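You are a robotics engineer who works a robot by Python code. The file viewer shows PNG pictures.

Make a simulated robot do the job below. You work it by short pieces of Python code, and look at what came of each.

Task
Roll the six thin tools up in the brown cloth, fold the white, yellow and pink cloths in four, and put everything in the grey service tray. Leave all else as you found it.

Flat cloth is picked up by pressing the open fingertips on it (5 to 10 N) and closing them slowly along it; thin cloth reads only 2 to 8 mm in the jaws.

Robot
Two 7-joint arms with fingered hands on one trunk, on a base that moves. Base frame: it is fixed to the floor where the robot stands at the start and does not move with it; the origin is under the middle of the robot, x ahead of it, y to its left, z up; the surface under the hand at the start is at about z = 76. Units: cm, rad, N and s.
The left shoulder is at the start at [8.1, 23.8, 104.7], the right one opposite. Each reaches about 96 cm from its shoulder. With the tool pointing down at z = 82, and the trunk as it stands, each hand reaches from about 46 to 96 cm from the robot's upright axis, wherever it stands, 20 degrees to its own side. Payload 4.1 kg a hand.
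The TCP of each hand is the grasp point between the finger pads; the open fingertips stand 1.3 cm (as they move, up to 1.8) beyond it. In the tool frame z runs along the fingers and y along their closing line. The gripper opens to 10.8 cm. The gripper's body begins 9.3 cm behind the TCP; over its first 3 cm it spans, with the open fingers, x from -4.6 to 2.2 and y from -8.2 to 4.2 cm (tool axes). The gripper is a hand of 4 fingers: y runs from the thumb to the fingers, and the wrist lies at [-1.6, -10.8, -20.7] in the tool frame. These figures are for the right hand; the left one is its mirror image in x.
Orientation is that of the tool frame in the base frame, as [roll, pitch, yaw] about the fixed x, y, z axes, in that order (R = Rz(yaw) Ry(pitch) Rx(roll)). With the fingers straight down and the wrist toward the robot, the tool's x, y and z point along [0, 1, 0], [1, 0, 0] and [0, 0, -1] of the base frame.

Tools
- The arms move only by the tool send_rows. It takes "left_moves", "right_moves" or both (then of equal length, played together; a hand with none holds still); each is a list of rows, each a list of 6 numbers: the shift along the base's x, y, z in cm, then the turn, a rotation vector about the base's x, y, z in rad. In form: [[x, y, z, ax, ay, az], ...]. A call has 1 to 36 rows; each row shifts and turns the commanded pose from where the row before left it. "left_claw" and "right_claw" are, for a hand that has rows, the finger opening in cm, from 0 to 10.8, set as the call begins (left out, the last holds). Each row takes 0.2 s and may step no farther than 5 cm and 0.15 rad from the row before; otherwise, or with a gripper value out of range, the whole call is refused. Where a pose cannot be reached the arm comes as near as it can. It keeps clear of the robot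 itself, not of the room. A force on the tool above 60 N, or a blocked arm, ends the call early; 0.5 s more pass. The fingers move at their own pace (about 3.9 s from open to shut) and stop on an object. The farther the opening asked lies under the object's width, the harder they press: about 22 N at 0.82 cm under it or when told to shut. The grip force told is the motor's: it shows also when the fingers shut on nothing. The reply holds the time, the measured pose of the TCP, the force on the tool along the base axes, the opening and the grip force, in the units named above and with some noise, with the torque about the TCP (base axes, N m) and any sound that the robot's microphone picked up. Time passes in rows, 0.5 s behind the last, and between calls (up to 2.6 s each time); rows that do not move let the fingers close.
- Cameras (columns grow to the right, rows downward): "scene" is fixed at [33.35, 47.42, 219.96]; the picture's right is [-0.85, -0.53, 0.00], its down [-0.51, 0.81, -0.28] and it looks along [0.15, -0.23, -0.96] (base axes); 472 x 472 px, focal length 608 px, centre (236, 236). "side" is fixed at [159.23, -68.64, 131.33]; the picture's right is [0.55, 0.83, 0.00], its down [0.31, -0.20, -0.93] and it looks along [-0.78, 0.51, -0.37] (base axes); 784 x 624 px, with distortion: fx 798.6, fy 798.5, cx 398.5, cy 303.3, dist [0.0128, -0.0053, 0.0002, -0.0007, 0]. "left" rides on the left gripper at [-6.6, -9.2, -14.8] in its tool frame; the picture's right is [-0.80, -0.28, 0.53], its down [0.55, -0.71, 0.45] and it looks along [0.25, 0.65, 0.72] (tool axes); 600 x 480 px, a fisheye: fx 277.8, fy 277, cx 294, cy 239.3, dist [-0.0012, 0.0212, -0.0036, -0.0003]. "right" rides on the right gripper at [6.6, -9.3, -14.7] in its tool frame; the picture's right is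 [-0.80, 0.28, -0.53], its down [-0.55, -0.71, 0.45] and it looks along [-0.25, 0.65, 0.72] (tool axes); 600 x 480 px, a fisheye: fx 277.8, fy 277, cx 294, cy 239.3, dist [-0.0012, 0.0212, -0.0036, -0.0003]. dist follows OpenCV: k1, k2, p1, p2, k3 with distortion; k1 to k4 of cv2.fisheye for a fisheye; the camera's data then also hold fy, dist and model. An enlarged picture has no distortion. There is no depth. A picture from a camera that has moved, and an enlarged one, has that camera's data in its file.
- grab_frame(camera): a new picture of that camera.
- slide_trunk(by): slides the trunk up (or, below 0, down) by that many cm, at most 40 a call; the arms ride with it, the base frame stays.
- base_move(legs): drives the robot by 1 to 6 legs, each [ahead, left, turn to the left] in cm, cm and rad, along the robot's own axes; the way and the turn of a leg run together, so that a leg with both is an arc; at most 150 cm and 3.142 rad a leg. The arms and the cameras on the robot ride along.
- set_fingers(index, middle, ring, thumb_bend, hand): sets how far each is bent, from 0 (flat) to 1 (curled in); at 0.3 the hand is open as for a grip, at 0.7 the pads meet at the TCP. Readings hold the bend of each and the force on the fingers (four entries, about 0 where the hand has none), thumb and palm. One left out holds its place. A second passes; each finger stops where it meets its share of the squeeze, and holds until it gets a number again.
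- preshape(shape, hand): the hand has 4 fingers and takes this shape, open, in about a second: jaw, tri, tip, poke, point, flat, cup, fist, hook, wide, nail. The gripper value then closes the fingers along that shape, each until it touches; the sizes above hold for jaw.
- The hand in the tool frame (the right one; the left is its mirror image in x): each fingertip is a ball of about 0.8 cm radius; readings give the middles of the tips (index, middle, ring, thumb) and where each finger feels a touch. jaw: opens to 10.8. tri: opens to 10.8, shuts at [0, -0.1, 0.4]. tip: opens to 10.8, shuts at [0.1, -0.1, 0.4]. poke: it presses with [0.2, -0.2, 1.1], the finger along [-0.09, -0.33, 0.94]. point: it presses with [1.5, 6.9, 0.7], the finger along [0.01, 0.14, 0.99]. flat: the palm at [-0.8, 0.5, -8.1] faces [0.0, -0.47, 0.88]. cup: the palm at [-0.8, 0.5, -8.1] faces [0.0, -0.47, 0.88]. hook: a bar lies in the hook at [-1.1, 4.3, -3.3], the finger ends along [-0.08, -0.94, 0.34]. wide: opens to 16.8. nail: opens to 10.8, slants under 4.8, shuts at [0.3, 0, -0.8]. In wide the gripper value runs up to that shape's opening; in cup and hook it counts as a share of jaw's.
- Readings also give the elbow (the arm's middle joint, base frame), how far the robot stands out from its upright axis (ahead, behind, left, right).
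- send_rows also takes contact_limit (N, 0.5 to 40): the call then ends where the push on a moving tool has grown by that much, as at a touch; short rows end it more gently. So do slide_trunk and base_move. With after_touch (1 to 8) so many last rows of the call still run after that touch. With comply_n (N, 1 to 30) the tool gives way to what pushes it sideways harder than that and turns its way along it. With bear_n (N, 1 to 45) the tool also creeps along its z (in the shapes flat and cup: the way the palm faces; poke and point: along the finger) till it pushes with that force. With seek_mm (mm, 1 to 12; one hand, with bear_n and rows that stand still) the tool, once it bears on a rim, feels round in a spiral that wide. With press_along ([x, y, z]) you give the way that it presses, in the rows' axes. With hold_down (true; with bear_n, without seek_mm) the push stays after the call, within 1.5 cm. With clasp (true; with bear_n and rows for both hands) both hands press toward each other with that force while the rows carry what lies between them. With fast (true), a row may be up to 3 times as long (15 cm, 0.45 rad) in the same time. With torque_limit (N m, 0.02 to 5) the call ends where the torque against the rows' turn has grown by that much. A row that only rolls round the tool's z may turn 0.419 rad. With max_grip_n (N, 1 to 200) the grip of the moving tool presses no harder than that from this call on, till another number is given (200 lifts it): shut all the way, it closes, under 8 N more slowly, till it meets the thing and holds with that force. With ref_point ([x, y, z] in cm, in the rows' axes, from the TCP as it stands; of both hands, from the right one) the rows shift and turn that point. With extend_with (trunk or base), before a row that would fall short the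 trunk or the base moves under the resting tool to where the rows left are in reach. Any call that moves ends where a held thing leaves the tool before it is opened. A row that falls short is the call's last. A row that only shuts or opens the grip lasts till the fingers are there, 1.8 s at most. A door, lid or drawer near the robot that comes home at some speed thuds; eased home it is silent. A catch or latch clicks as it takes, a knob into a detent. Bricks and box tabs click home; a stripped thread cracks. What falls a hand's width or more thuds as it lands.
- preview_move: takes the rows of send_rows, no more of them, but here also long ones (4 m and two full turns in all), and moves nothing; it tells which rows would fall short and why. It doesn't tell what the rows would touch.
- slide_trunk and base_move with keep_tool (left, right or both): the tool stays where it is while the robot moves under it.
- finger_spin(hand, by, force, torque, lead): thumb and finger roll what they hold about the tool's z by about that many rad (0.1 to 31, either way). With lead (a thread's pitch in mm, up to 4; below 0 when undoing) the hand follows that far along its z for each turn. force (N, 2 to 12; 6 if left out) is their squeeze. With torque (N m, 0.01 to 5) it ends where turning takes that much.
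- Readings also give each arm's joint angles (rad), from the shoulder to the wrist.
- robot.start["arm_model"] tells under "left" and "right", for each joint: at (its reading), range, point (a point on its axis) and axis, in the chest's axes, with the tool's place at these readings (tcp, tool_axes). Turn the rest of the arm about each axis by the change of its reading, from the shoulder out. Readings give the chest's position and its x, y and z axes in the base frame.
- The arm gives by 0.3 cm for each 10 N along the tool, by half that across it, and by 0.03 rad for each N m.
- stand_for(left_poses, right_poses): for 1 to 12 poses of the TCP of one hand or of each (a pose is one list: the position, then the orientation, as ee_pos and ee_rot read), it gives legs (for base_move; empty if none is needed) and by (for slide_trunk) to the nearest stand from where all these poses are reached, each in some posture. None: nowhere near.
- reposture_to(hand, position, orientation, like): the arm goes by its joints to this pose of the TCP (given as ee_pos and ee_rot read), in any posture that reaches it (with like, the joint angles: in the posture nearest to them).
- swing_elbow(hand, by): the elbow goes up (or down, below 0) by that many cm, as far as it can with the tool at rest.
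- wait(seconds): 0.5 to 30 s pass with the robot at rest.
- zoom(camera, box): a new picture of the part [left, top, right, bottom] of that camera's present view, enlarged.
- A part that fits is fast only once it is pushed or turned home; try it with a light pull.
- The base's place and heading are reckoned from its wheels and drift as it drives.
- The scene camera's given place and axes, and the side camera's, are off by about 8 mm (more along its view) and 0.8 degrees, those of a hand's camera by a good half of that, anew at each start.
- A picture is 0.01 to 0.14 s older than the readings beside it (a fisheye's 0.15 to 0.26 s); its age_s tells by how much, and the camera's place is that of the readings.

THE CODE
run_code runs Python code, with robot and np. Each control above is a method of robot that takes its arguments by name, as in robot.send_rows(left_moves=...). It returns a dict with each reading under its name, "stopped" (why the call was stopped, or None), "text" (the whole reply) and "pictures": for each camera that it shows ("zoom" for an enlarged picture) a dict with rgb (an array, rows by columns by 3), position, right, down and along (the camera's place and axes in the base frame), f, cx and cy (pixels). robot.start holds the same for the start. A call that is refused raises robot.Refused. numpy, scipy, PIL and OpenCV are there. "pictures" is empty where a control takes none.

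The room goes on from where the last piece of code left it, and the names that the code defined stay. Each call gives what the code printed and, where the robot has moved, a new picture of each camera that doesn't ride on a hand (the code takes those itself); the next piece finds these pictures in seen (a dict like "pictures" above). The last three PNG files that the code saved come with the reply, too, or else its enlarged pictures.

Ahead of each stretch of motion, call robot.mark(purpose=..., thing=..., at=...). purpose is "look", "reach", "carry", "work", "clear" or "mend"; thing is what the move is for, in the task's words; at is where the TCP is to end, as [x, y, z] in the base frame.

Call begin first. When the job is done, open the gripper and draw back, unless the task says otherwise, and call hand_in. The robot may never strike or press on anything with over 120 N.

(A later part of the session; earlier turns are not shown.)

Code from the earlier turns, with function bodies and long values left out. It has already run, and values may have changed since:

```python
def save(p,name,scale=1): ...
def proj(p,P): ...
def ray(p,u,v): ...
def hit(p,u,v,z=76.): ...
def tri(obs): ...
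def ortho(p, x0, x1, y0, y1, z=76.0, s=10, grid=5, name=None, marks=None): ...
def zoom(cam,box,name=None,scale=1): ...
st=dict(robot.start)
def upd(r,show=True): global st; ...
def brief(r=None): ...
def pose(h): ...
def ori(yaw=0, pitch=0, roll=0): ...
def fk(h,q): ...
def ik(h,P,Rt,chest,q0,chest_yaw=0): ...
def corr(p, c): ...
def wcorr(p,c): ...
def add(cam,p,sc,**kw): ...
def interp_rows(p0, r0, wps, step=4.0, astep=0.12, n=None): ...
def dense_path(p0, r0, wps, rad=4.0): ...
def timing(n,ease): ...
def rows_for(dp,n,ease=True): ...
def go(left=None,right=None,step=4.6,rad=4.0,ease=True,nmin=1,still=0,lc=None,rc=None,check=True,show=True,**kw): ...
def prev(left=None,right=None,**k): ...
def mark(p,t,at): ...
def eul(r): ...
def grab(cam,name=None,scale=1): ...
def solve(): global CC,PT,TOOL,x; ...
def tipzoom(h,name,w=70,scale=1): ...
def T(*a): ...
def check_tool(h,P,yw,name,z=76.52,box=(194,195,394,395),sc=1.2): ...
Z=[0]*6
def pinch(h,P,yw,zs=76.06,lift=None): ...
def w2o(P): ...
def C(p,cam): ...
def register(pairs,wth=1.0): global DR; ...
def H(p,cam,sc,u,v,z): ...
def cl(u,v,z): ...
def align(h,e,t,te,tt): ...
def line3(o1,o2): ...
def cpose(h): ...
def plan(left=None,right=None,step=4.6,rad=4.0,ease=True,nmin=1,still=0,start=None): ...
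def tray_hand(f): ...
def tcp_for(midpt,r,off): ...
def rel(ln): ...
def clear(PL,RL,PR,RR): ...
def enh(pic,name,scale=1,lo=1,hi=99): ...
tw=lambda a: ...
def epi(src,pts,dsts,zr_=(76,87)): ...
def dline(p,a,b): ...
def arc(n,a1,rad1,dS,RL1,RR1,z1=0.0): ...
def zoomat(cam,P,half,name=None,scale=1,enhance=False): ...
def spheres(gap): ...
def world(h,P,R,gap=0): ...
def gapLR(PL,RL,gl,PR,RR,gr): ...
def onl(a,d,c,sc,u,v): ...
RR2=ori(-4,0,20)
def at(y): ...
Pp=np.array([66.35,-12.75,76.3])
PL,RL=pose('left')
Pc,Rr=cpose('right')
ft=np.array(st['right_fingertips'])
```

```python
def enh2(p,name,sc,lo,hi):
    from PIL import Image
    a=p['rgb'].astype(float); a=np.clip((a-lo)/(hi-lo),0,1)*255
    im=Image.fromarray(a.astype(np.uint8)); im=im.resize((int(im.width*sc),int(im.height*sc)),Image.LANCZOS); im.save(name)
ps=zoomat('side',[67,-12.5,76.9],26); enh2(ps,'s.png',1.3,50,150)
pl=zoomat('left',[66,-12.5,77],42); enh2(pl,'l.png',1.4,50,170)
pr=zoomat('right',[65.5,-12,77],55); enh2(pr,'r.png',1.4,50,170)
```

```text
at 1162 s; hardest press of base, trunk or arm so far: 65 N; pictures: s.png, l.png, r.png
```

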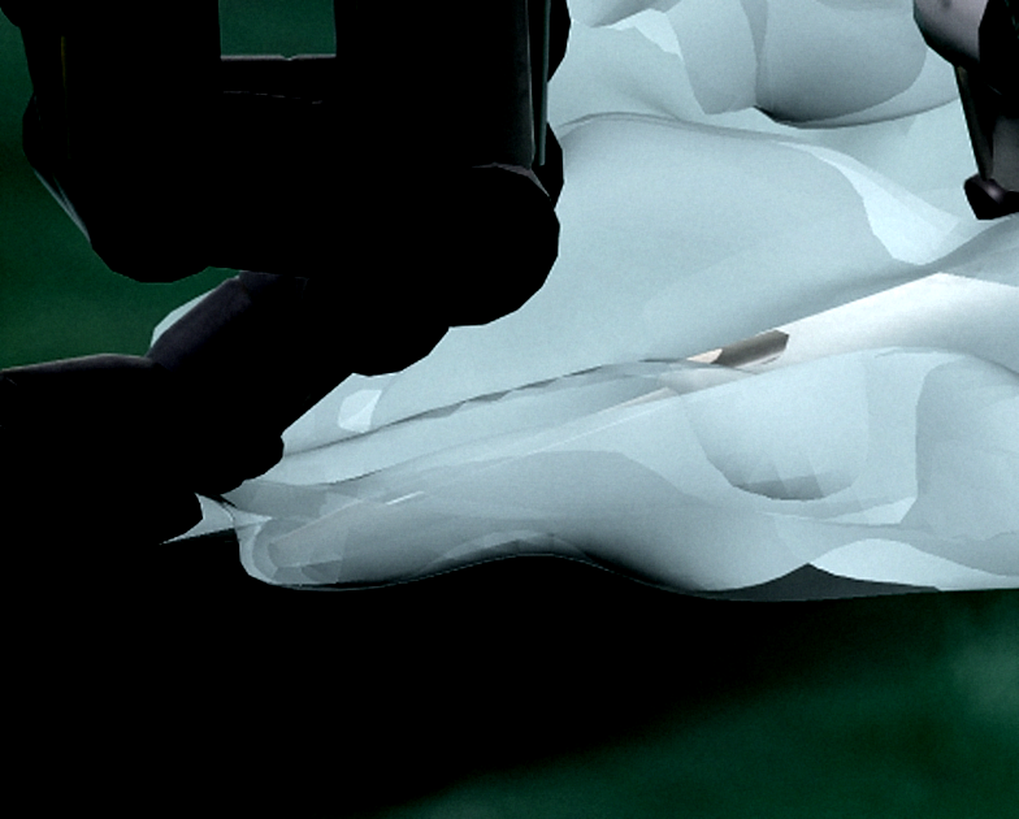

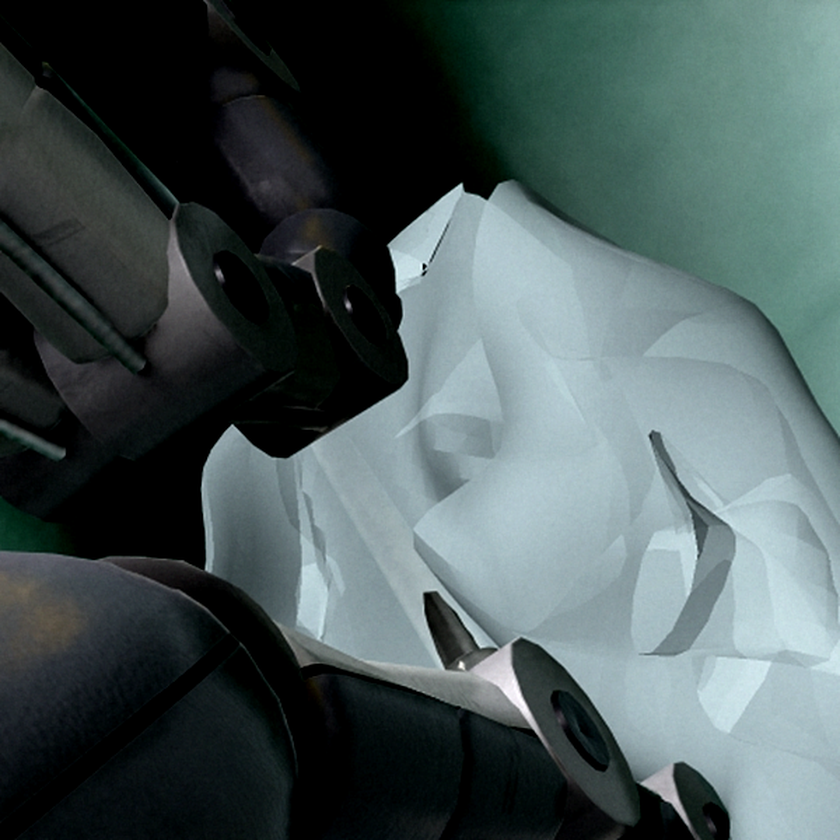

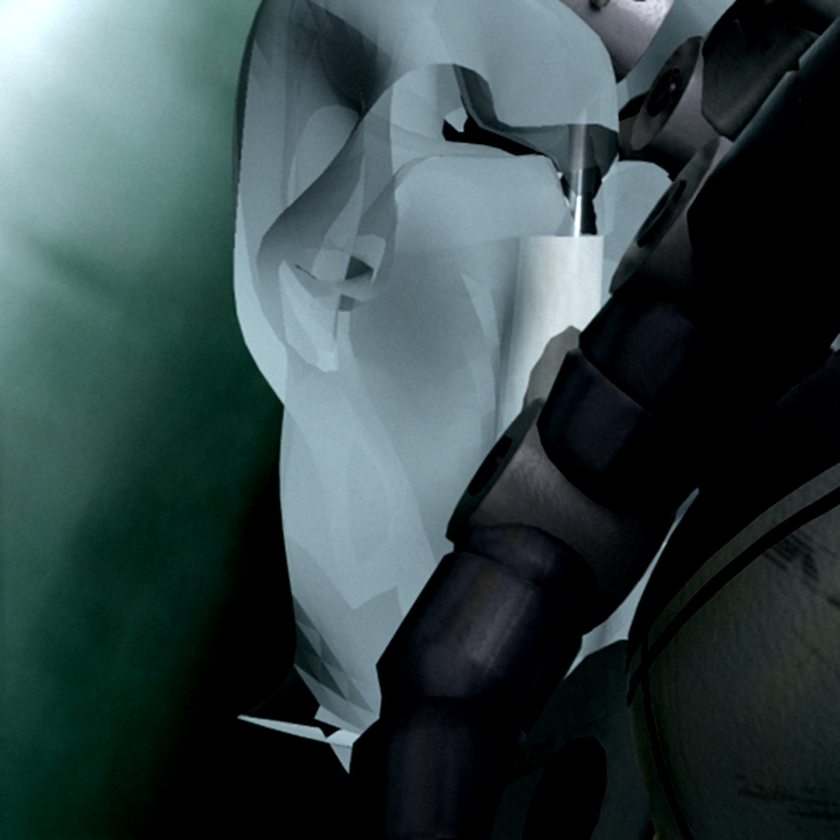

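```python
a,d2=line3(('side',ps,1.3,(275,550),(760,362)),('left',pl,1.4,(325,460),(455,650))); d2=d2*np.sign(d2[1]); tip=onl(a,d2,C(ps,'side'),1.3,272,551); print(tip,d2)
r=go(right=[([66.5,-16.9,76.35],Rr),([68.0,-17.1,76.35],Rr),([69.3,-16.6,76.4],Rr)],step=0.4,ease=False,still=2,rc=0)
ft=np.array(st['right_fingertips']); print(ft,np.linalg.norm(ft[0]-ft[3]),st['right_finger forces'])
robot.wait(seconds=0.5)
ps=zoomat('side',[67.5,-12.5,76.9],30); enh2(ps,'s.png',1.3,20,160)
pl=zoomat('left',[67,-12.5,77],45); enh2(pl,'l.png',1.4,20,170)
pr=zoomat('right',[66.5,-13,77],55); enh2(pr,'r.png',1.4,20,170)
```

```text
plane angle 78.0
[ 67.50410454 -15.48644652  76.52774627] [-0.07310278  0.99584793  0.05424844]
t=1167.8 stopped=None
 L p=[67.19, 1.06, 79.86] r=[-2.758, -0.12, -0.048] F=[4.0, -6.3, 13.2] gap=13.29 g=0.1 elb=[46.1, 31.5, 104.2]
 R p=[69.19, -16.59, 76.55] r=[2.929, -0.005, 3.038] F=[-3.8, 5.3, 6.3] gap=0.0 g=22.0 elb=[43.8, -44.5, 112.9]
[[ 0.46  0.24 -0.86]
 [-0.89 -0.3  -6.45]
 [-2.7  -0.45 -7.08]
 [ 0.2  -0.76 -0.84]] 1.0334408546211051 [0.0, 0.1, 0.0, 0.0, 0.0, 0.0]
at 1170 s; hardest press of base, trunk or arm so far: 65 N; pictures: scene, side, s.png, l.png, r.png
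```

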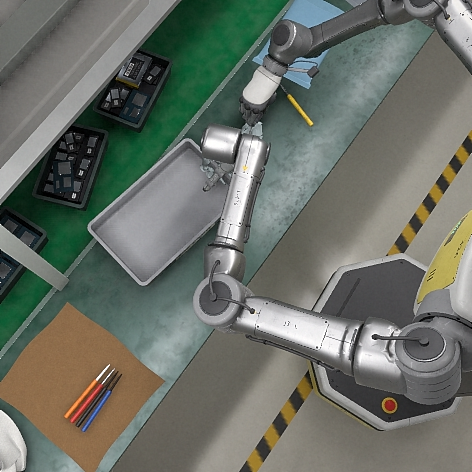

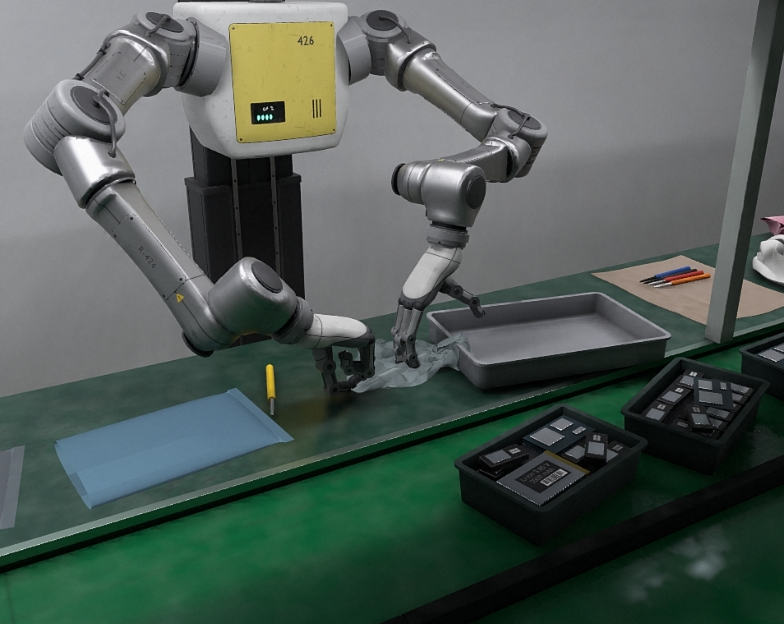

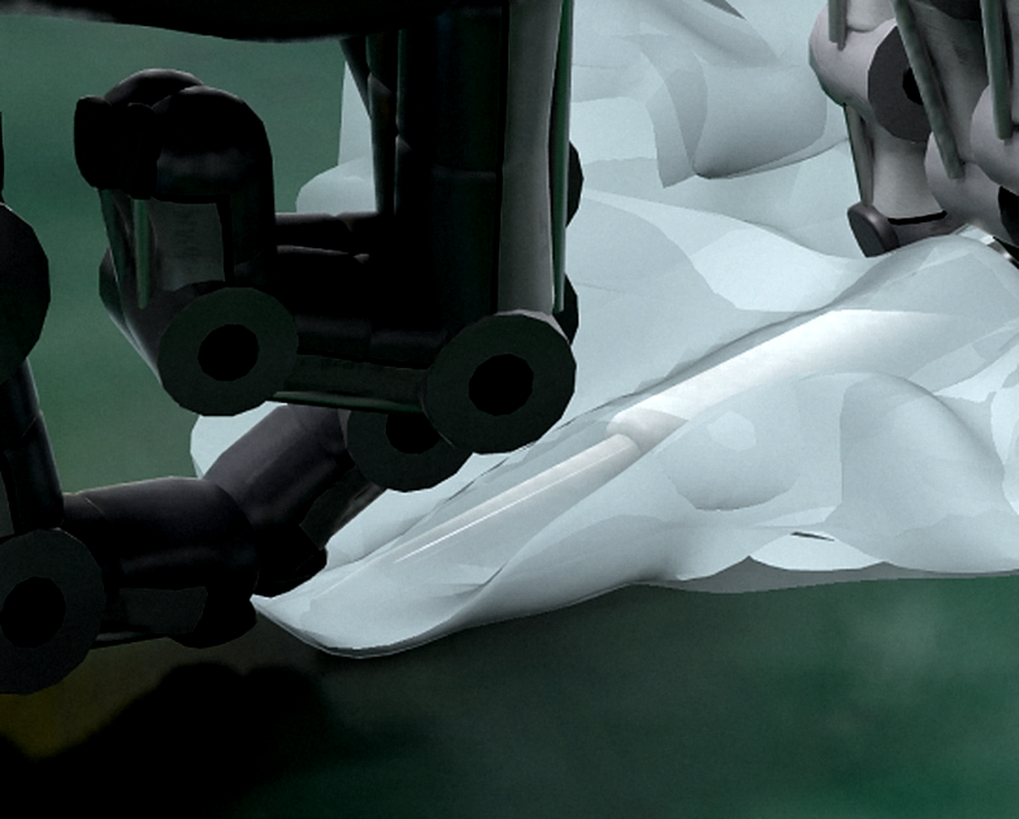

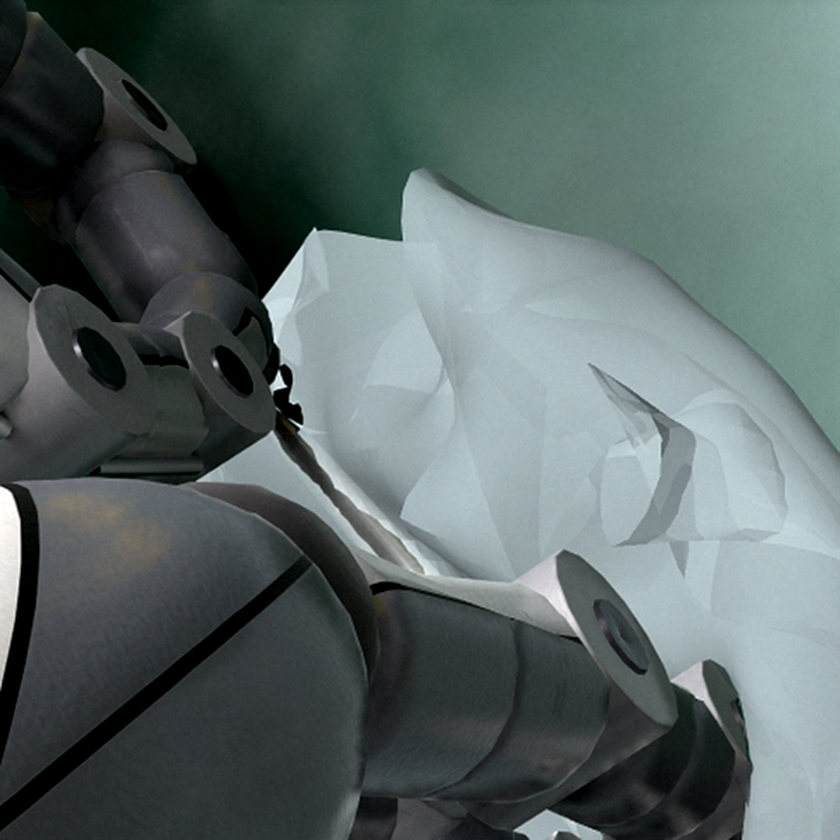

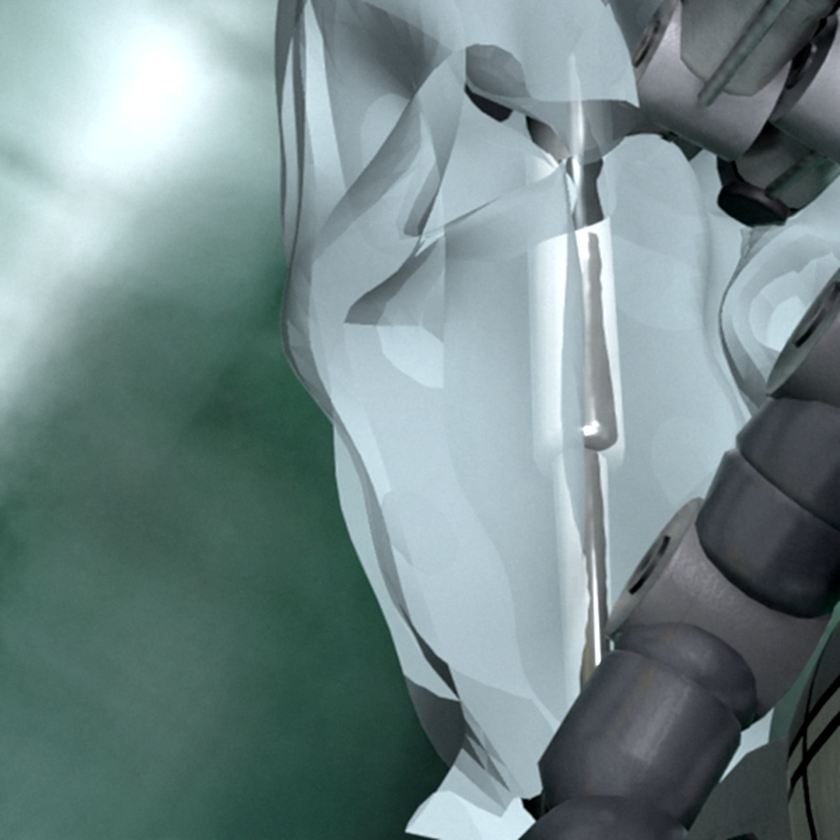

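```python
a,d2=line3(('side',ps,1.3,(312,606),(800,345)),('right',pr,1.4,(583,660),(572,250))); d2=d2*np.sign(d2[1]); tip=onl(a,d2,C(ps,'side'),1.3,310,608); print(tip,d2,'sh',onl(a,d2,C(pr,'right'),1.4,580,462),'rear',tip+15*d2)
for h in ('left','right'):
    P,R=pose(h); print(h,np.round(P+R.apply(np.array(st[h+'_fingertips'])),2))
pw=zoomat('left',[67,-7,77.3],110); enh2(pw,'l.png',1.5,20,170)
o=ortho(C(pr,'right'),61,73,-19,-4,76.8,55,1,'o.png')
o=ortho(C(pl,'left'),61,73,-19,-4,76.8,55,1,'o2.png')
```

```text
plane angle 88.0
[ 69.18506221 -16.0426911   76.36620415] [-0.20428922  0.97543291  0.08244123] sh [ 68.33113327 -11.96538155  76.71080849] rear [66.1207239  -1.41119748 77.60282258]
left [[66.12 -6.21 77.3 ]
 [68.47 -5.12 77.25]
 [69.81 -5.95 77.97]
 [67.96  7.33 82.82]]
right [[ 68.74 -16.49  77.44]
 [ 69.94 -18.33  82.79]
 [ 71.71 -18.8   83.36]
 [ 68.9  -17.48  77.21]]
at 1172 s; hardest press of base, trunk or arm so far: 65 N; pictures: l.png, o.png, o2.png
```

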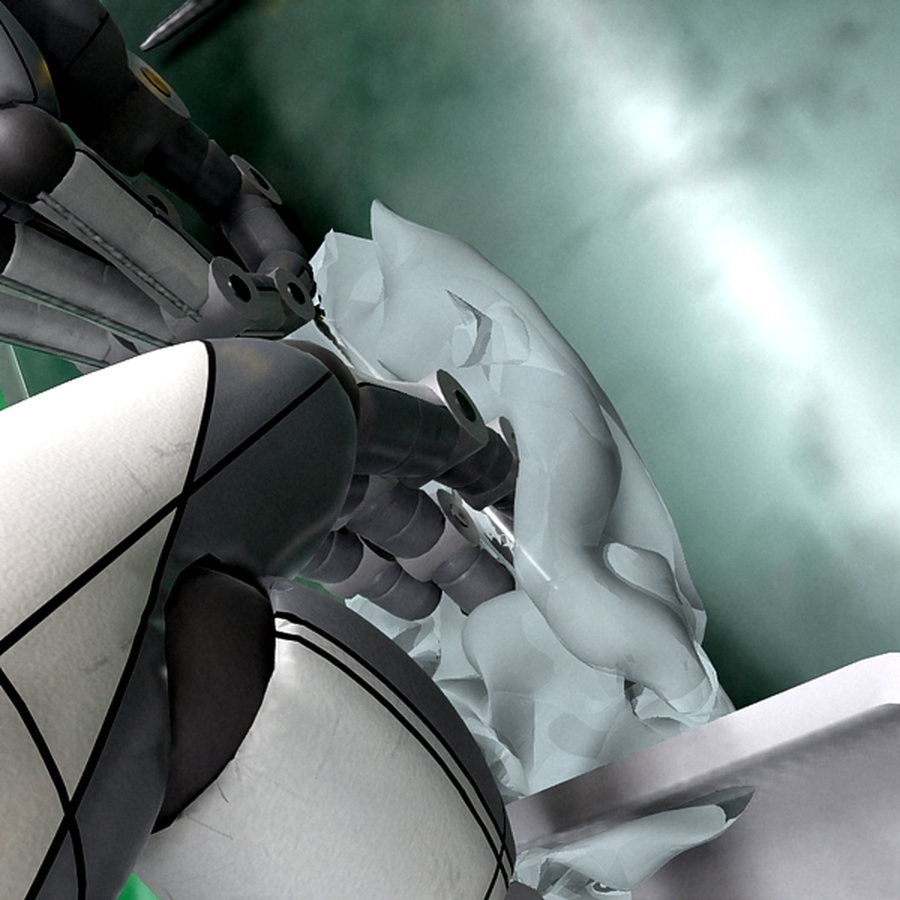

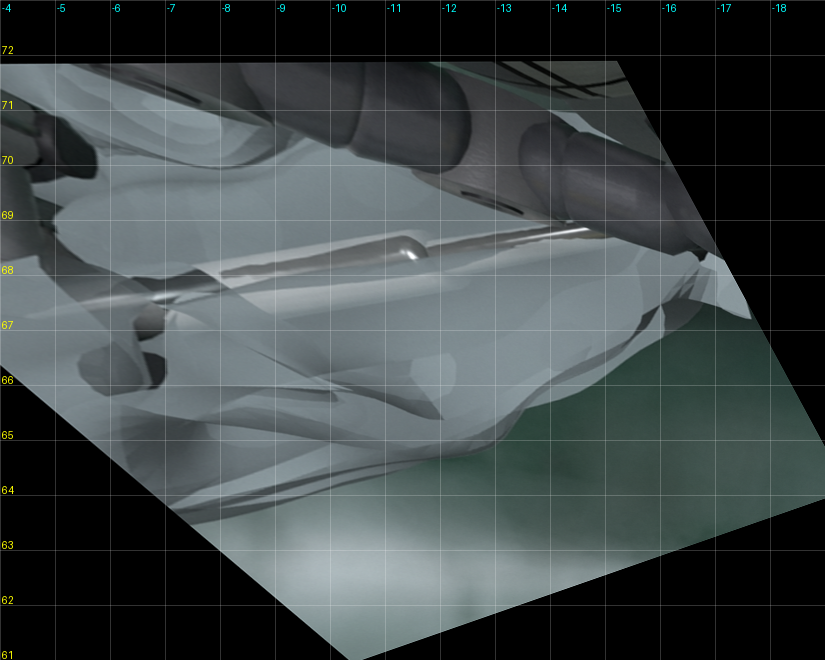

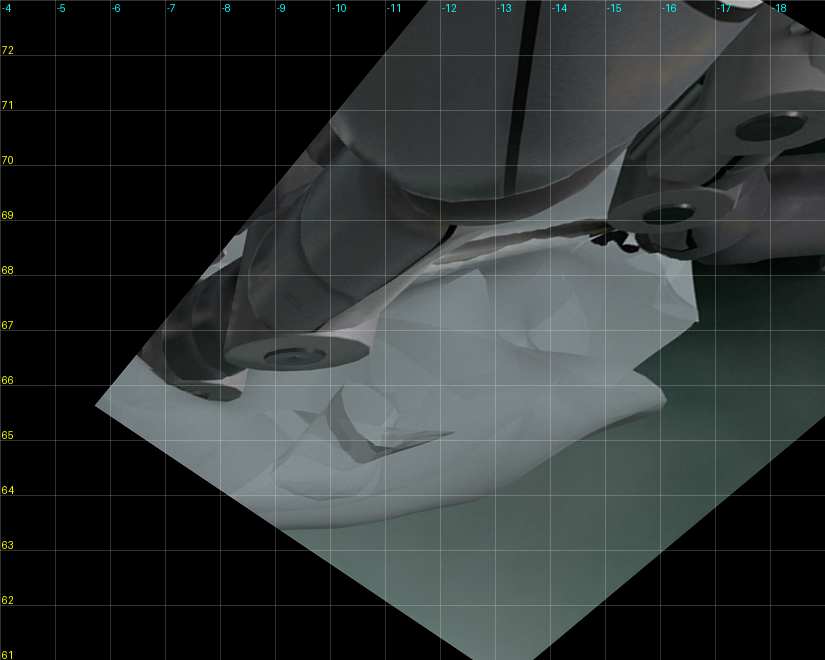

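```python
r=go(right=[([69.4,-17.3,77.25],Rr),([71.6,-16.9,77.2],Rr)],step=0.4,ease=False,still=2,rc=0)
robot.wait(seconds=0.5)
ps=zoomat('side',[68.5,-13,76.9],32); enh2(ps,'s.png',1.3,10,160)
pl=zoomat('left',[68,-13.5,77],45); enh2(pl,'l.png',1.4,10,170)
pr=zoomat('right',[68,-14,77],60); enh2(pr,'r.png',1.4,10,170)
```

```text
t=1177.7 stopped=None
 L p=[67.27, 1.05, 79.86] r=[-2.758, -0.121, -0.044] F=[6.1, -7.7, 13.0] gap=13.26 g=0.0 elb=[46.1, 31.5, 104.2]
 R p=[71.44, -16.79, 77.19] r=[2.932, -0.005, 3.033] F=[-5.6, 8.3, -0.6] gap=0.0 g=22.0 elb=[44.6, -43.2, 112.8]
at 1180 s; hardest press of base, trunk or arm so far: 65 N; pictures: scene, side, s.png, l.png, r.png
```

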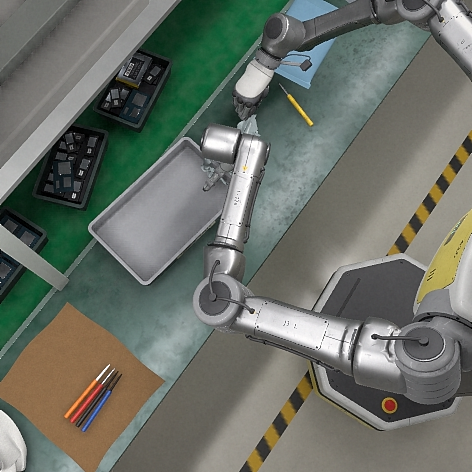

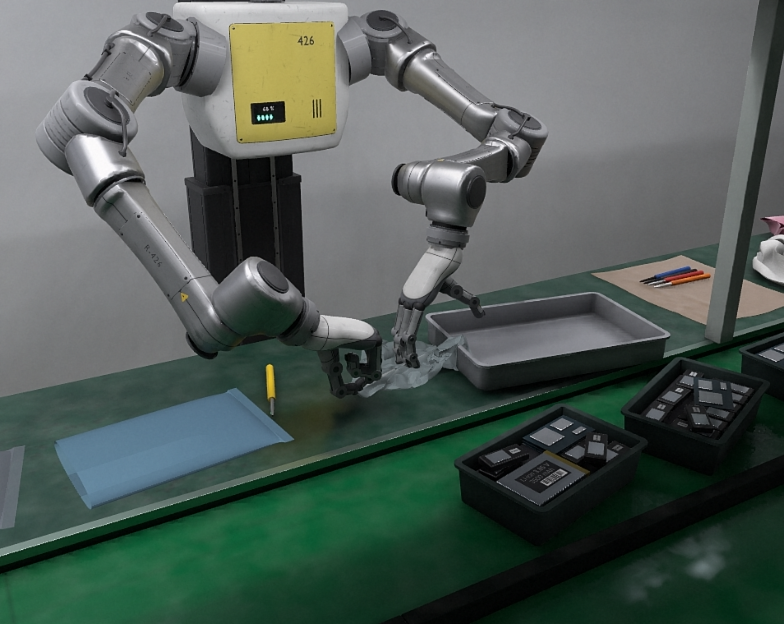

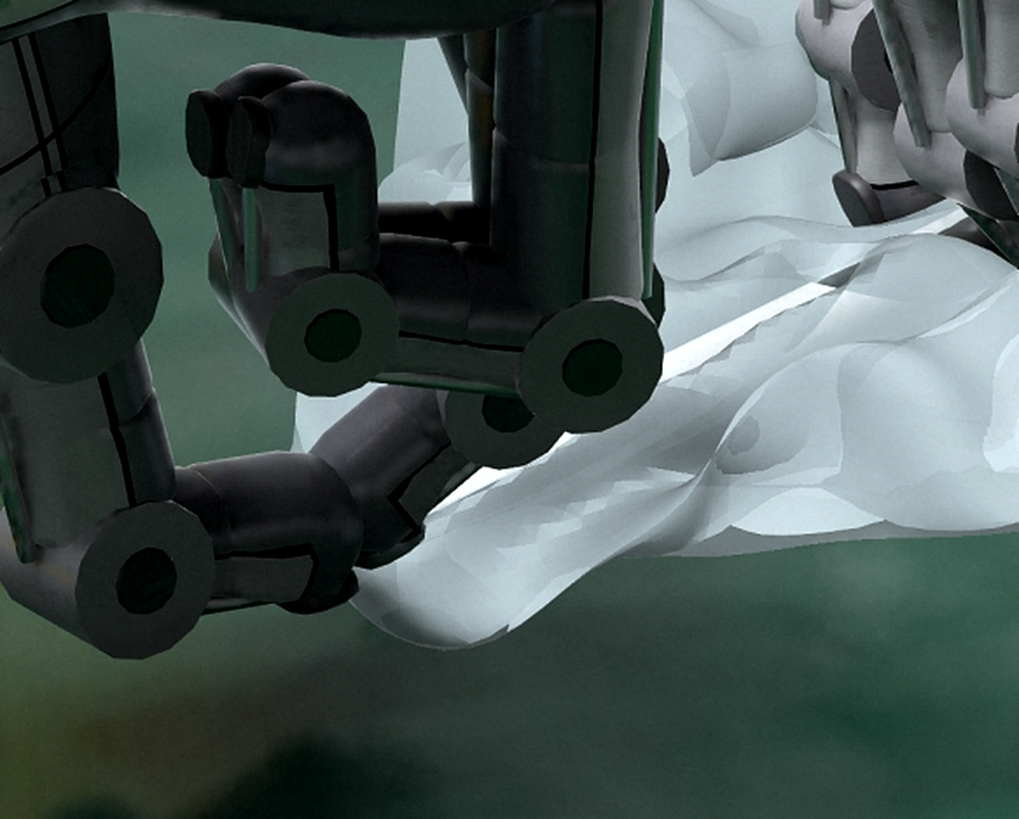

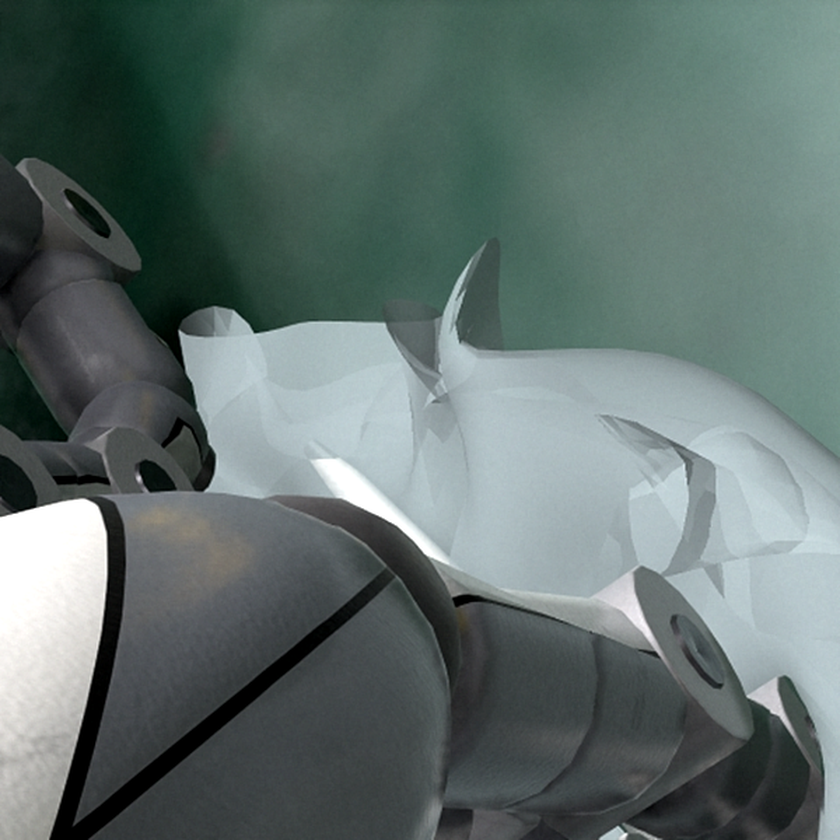

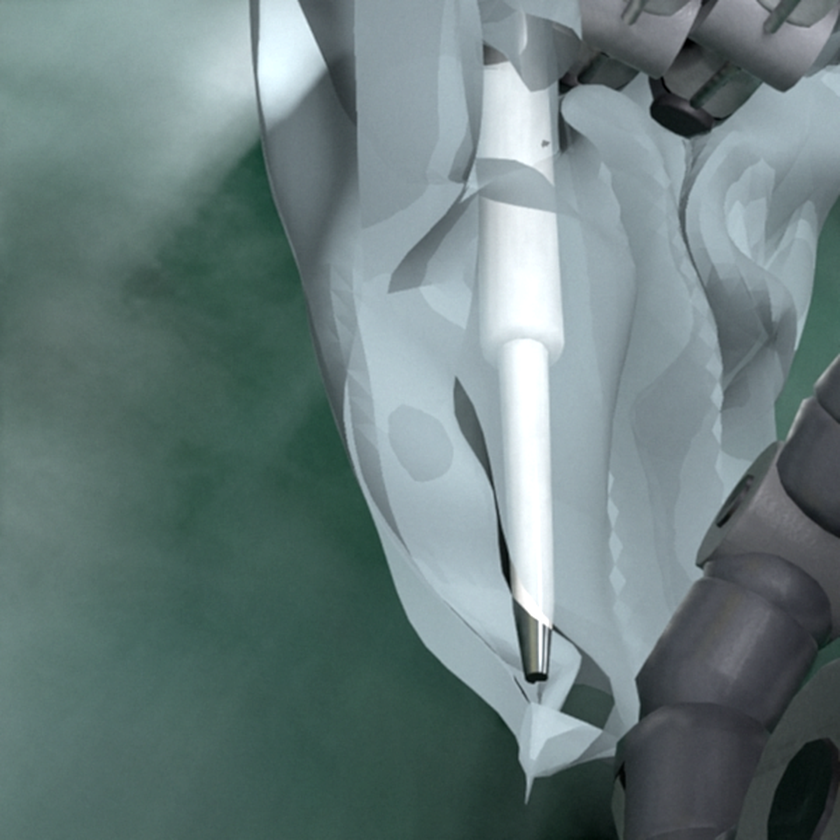

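```python
Rr2=ori(65,-12,0)
r=go(right=[([72.6,-15.8,76.9],Rr),([73.3,-13.5,76.8],Rr2)],step=0.5,ease=False,still=2,rc=0)
robot.wait(seconds=0.5)
ps=zoomat('side',[68.5,-13,76.9],40); enh2(ps,'s.png',1.3,10,160)
pl=zoomat('left',[68,-13.5,77],50); enh2(pl,'l.png',1.4,10,170)
pr=zoomat('right',[68,-13,77],70); enh2(pr,'r.png',1.4,10,170)
```

```text
t=1188.1 stopped=None
 L p=[67.29, 1.27, 79.77] r=[-2.747, -0.123, -0.046] F=[5.3, -2.4, 12.9] gap=13.05 g=0.2 elb=[46.1, 31.6, 104.2]
 R p=[73.39, -13.78, 76.93] r=[2.937, 0.0, 2.709] F=[-0.5, -1.7, 1.9] gap=0.0 g=21.6 elb=[44.2, -43.8, 112.6]
at 1190 s; hardest press of base, trunk or arm so far: 65 N; pictures: scene, side, s.png, l.png, r.png
```

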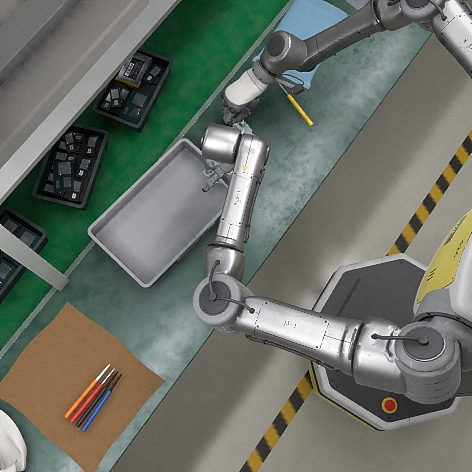

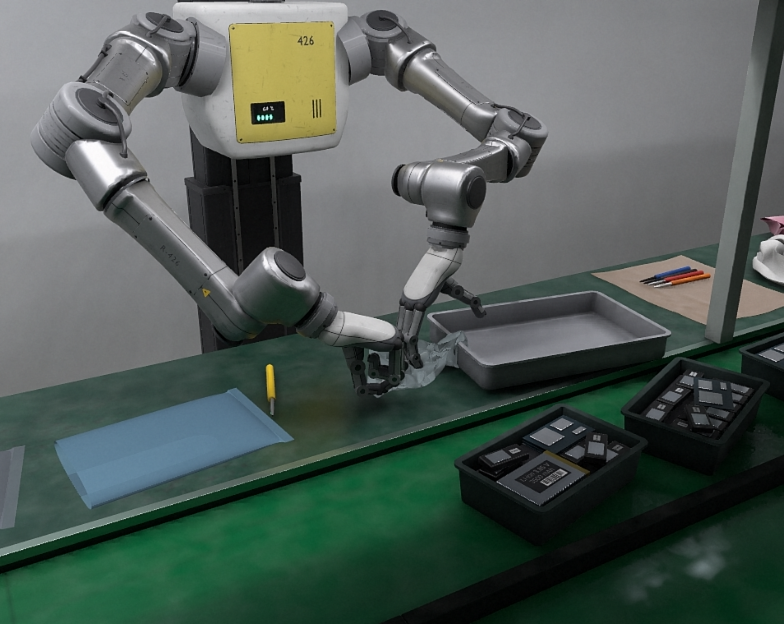

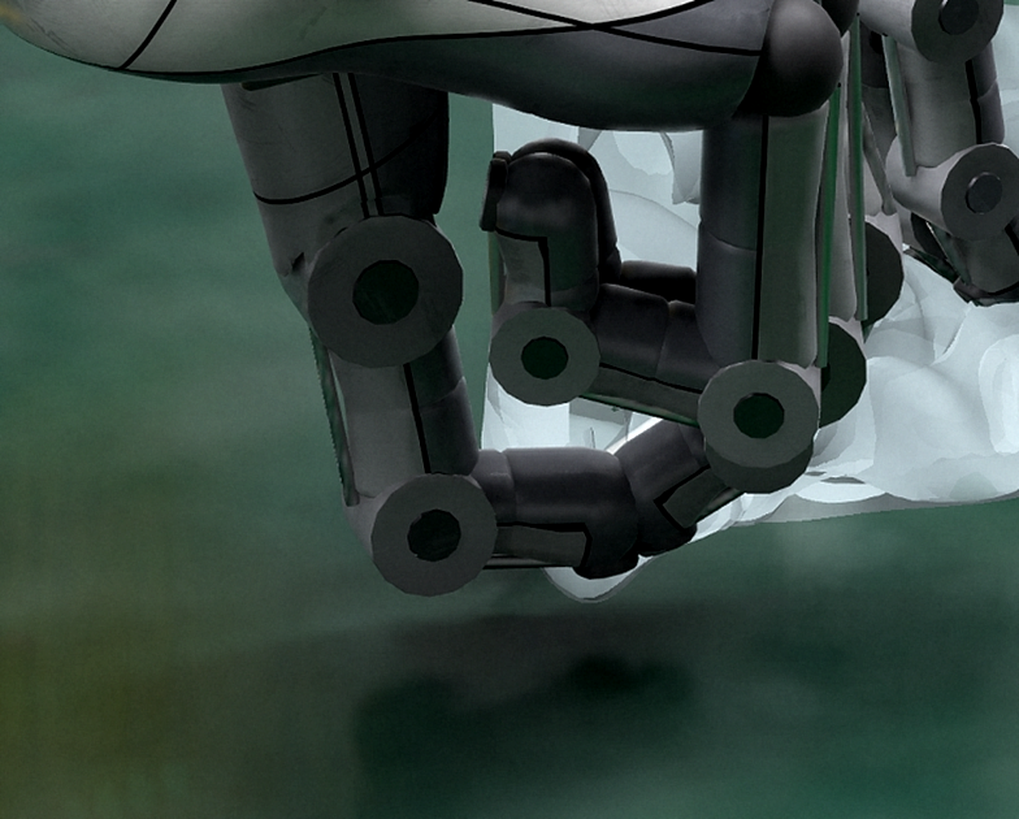

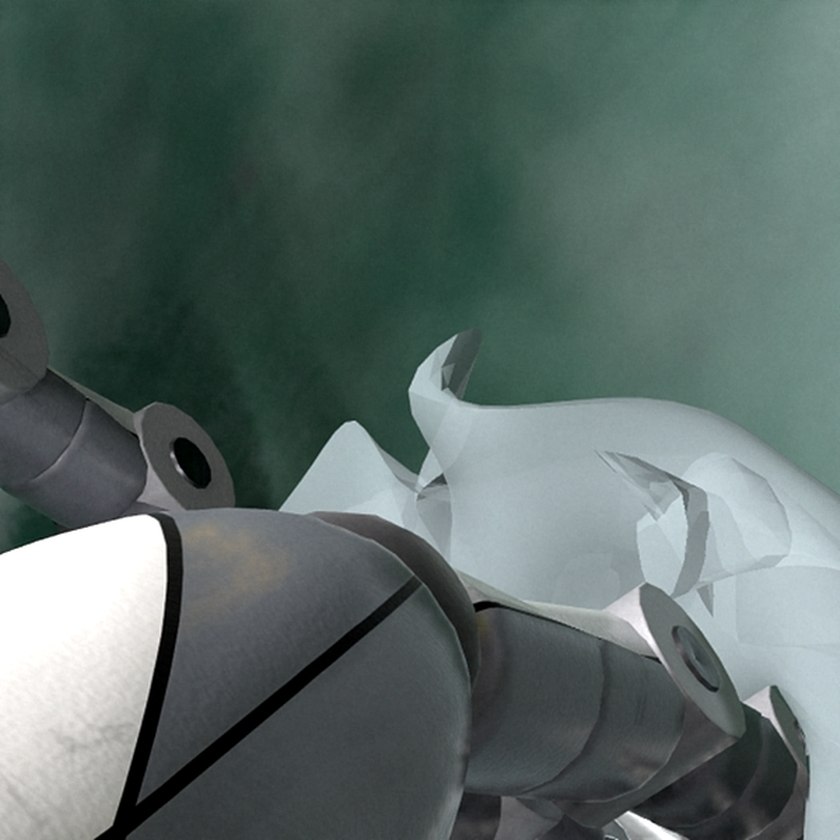

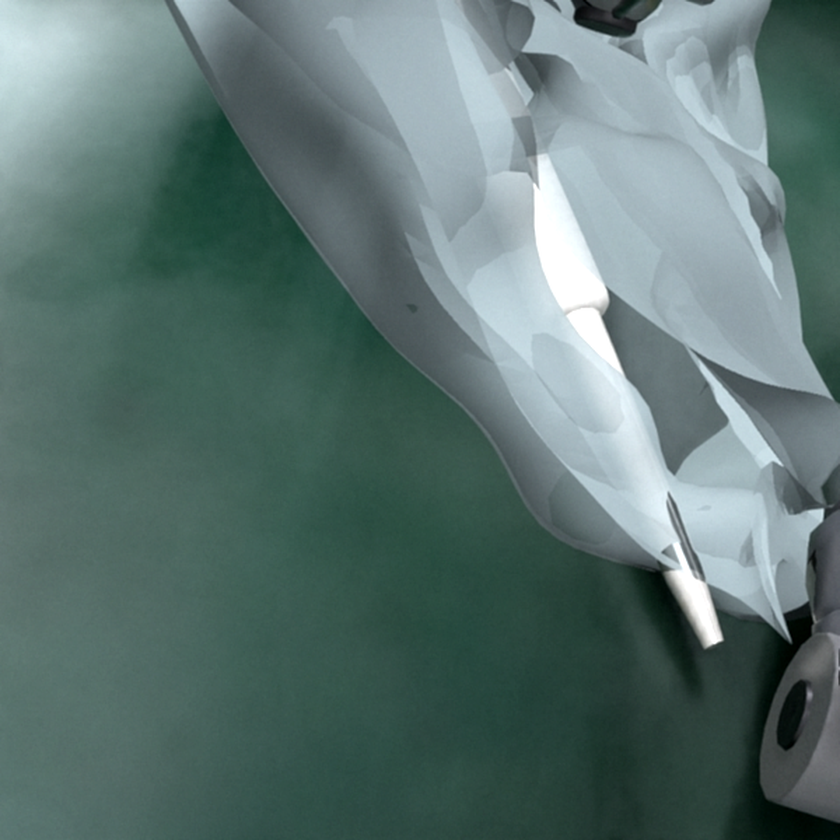

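```python
Pt=H(pr,'right',1.4,680,560,76.7); print(Pt,H(pr,'right',1.4,714,645,76.7),H(pr,'right',1.4,585,310,76.8))
p2=zoomat('right',Pt+[0,0.8,0],28); enh2(p2,'r.png',1.5,20,190)
p3=zoomat('scene',Pt,20); enh2(p3,'c.png',1.5,20,190)
p4=zoomat('left',Pt+[-0.5,0.5,0],26); enh2(p4,'l.png',1.3,20,190)
```

```text
[ 70.75120116 -14.3754447   76.7       ] [ 71.09262838 -15.41015653  76.7       ] [ 69.64934483 -11.05459691  76.8       ]
at 1194 s; hardest press of base, trunk or arm so far: 65 N; pictures: r.png, c.png, l.png
```

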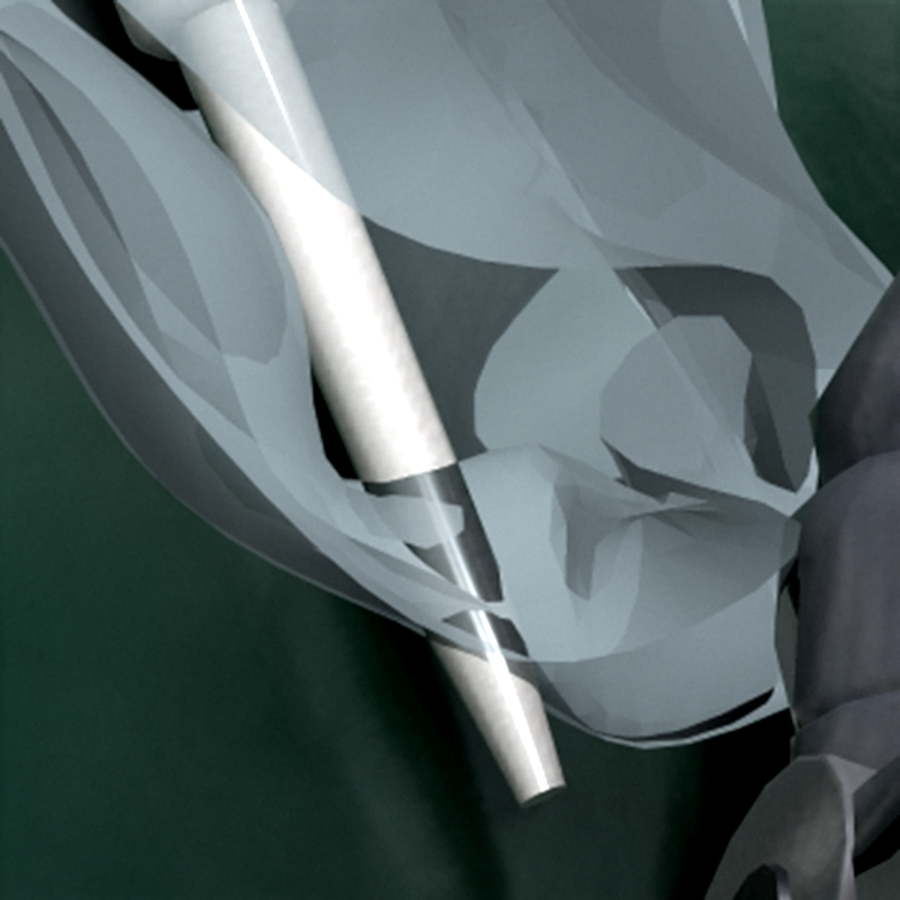

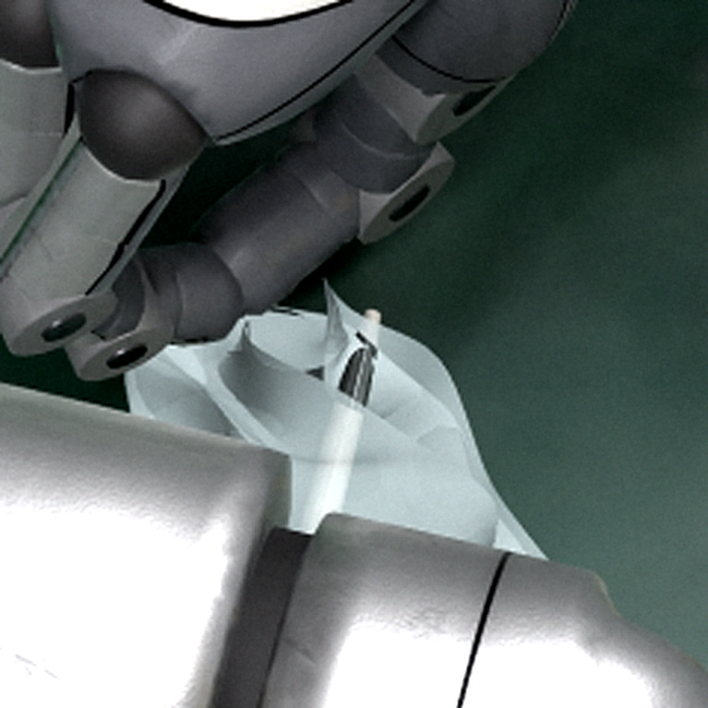

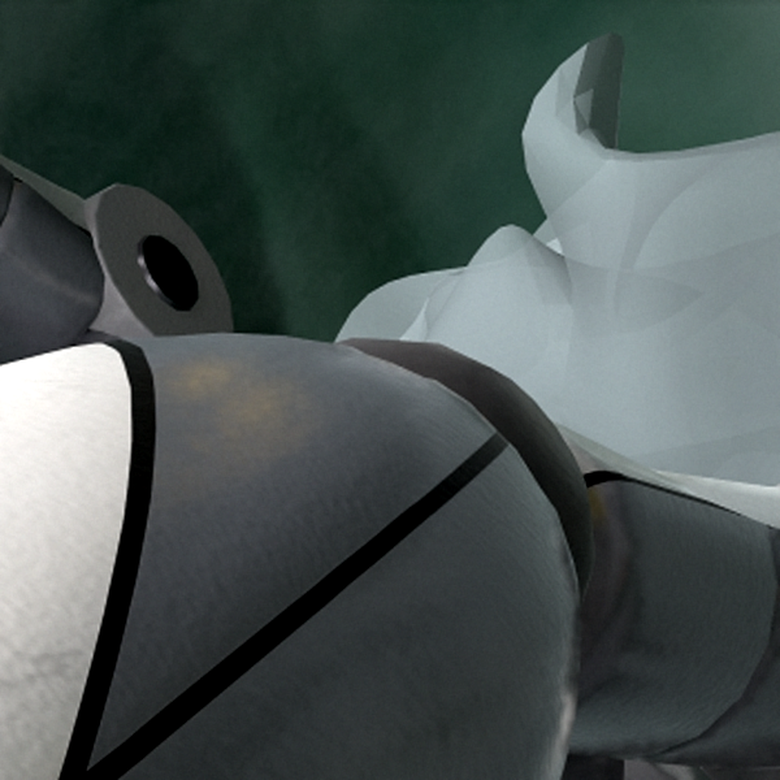

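```python
PR,RRn=pose('right')
for yl in (18,10,0):
  for rl in (-4,-10):
    for yr,pr_,Pr in [(65,-12,PR),(85,-12,np.array([72.6,-15.2,76.9])),(95,-14,np.array([72.3,-15.6,76.9]))]:
        print(yl,rl,yr,gapLR(np.array([68.4,-7.2,77.6]),ori(yl,0,rl),2.4,Pr,ori(yr,pr_,0),0),gapLR(np.array([68.4,-7.2,82]),ori(yl,0,rl),2.4,Pr,ori(yr,pr_,0),0))
print(spheres(2.4))
```

```text
18 -4 65 (2.7, 2, 2) (3.2, 1, 3)
18 -4 85 (4.0, 2, 2) (4.0, 0, 2)
18 -4 95 (4.8, 2, 2) (4.5, 0, 2)
18 -10 65 (3.1, 2, 2) (3.4, 1, 3)
18 -10 85 (4.4, 2, 2) (4.1, 0, 2)
18 -10 95 (5.1, 1, 2) (4.5, 0, 2)
10 -4 65 (2.1, 2, 2) (2.8, 1, 3)
10 -4 85 (3.4, 2, 2) (3.8, 0, 2)
10 -4 95 (4.2, 2, 2) (4.2, 0, 2)
10 -10 65 (2.5, 2, 2) (3.0, 1, 3)
10 -10 85 (3.8, 2, 2) (3.9, 0, 2)
10 -10 95 (4.6, 2, 2) (4.3, 0, 2)
0 -4 65 (1.4, 2, 2) (2.0, 2, 4)
0 -4 85 (2.7, 2, 2) (3.3, 1, 2)
0 -4 95 (3.5, 2, 2) (3.9, 1, 2)
0 -10 65 (1.8, 2, 2) (2.4, 1, 3)
0 -10 85 (3.1, 2, 2) (3.4, 1, 2)
0 -10 95 (3.9, 2, 2) (4.0, 0, 2)
[([0.35, 1.7, -0.75], 0.85), ([0.45, 3.4000000000000004, -1.6], 1.0), ([0.7, 4.44, -3.9], 1.1), ([0.8, 3.96, -6.5], 1.1), ([0.8, 3.4, -9], 1.4), ([0.2, -2.1, -0.9], 0.85), ([0.0, -4.1, -1.7], 1.05), ([-0.3, -4.44, -5.4], 1.5), ([-0.6, -3.6, -9], 2.0), ([-1.1, 3.1, -2.9], 1.05), ([-3.2, 3.0, -2.9], 1.05), ([-3.0, 3.2, -8.5], 1.4), ([-1.2, -1, -12], 3.6), ([-1.4, -5, -15.5], 3.6), ([-1.6, -10.8, -20.7], 5.0), ([6.6, -9.3, -14.7], 2.0), ([4.3, -9.5, -16.8], 0.8)]
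at 1194 s; hardest press of base, trunk or arm so far: 65 N; pictures: none, as the robot has not moved
```

```python
mark('mend','silver tool in the grey sleeve',[68.4,-7.2,77.6])
Rr=ori(80,-12,0)
RLc=pose('left')[1]
r=go(left=[([67.2,1.6,84.5],RLc)],right=[([72.9,-14.8,76.95],Rr)],step=1.5,rc=0)
r=upd(robot.preshape(shape='tri',hand='left'),False)
PRc,RRc=cpose('right')
RL=ori(16,0,-4)
r=go(left=[([67.5,-2,86],ori(-35,10,0)),([68.3,-6.8,82.5],RL)],right=[(PRc,RRc),(PRc,RRc)],lc=2.6,rc=0,rad=7,still=3)
print(st['left_fingertips'])
robot.wait(seconds=0.5)
ps=zoomat('side',[68.5,-9,77.5],55); enh2(ps,'s.png',1.3,10,170)
pl=zoomat('left',[68.5,-10,77],75); enh2(pl,'l.png',1.4,10,190)
pr=zoomat('right',[68.5,-10,77],65); enh2(pr,'r.png',1.4,10,190)
```

```text
t=1195.4 stopped=None
 L p=[67.05, 1.93, 84.61] r=[-2.718, -0.11, -0.053] F=[2.7, -0.6, -1.0] gap=12.54 g=0.1 elb=[47.0, 32.2, 106.8]
 R p=[73.15, -14.85, 76.9] r=[2.927, 0.003, 2.959] F=[1.1, -0.6, 0.5] gap=0.0 g=21.7 elb=[45.1, -42.2, 112.2]
t=1200.5 stopped=None
 L p=[68.28, -6.84, 82.5] r=[3.136, 0.066, 1.848] F=[0.1, 1.3, 0.2] gap=2.59 g=0.1 elb=[41.0, 22.2, 95.2]
 R p=[73.15, -14.84, 76.89] r=[2.927, 0.002, 2.96] F=[1.6, -1.4, -0.2] gap=0.0 g=22.5 elb=[45.1, -42.0, 112.2]
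[[-0.86, 1.98, 0.41], [1.0, 2.02, 0.27], [2.75, -0.7, -6.05], [0.09, -2.15, 0.37]]
at 1202 s; hardest press of base, trunk or arm so far: 65 N; pictures: scene, side, s.png, l.png, r.png
```

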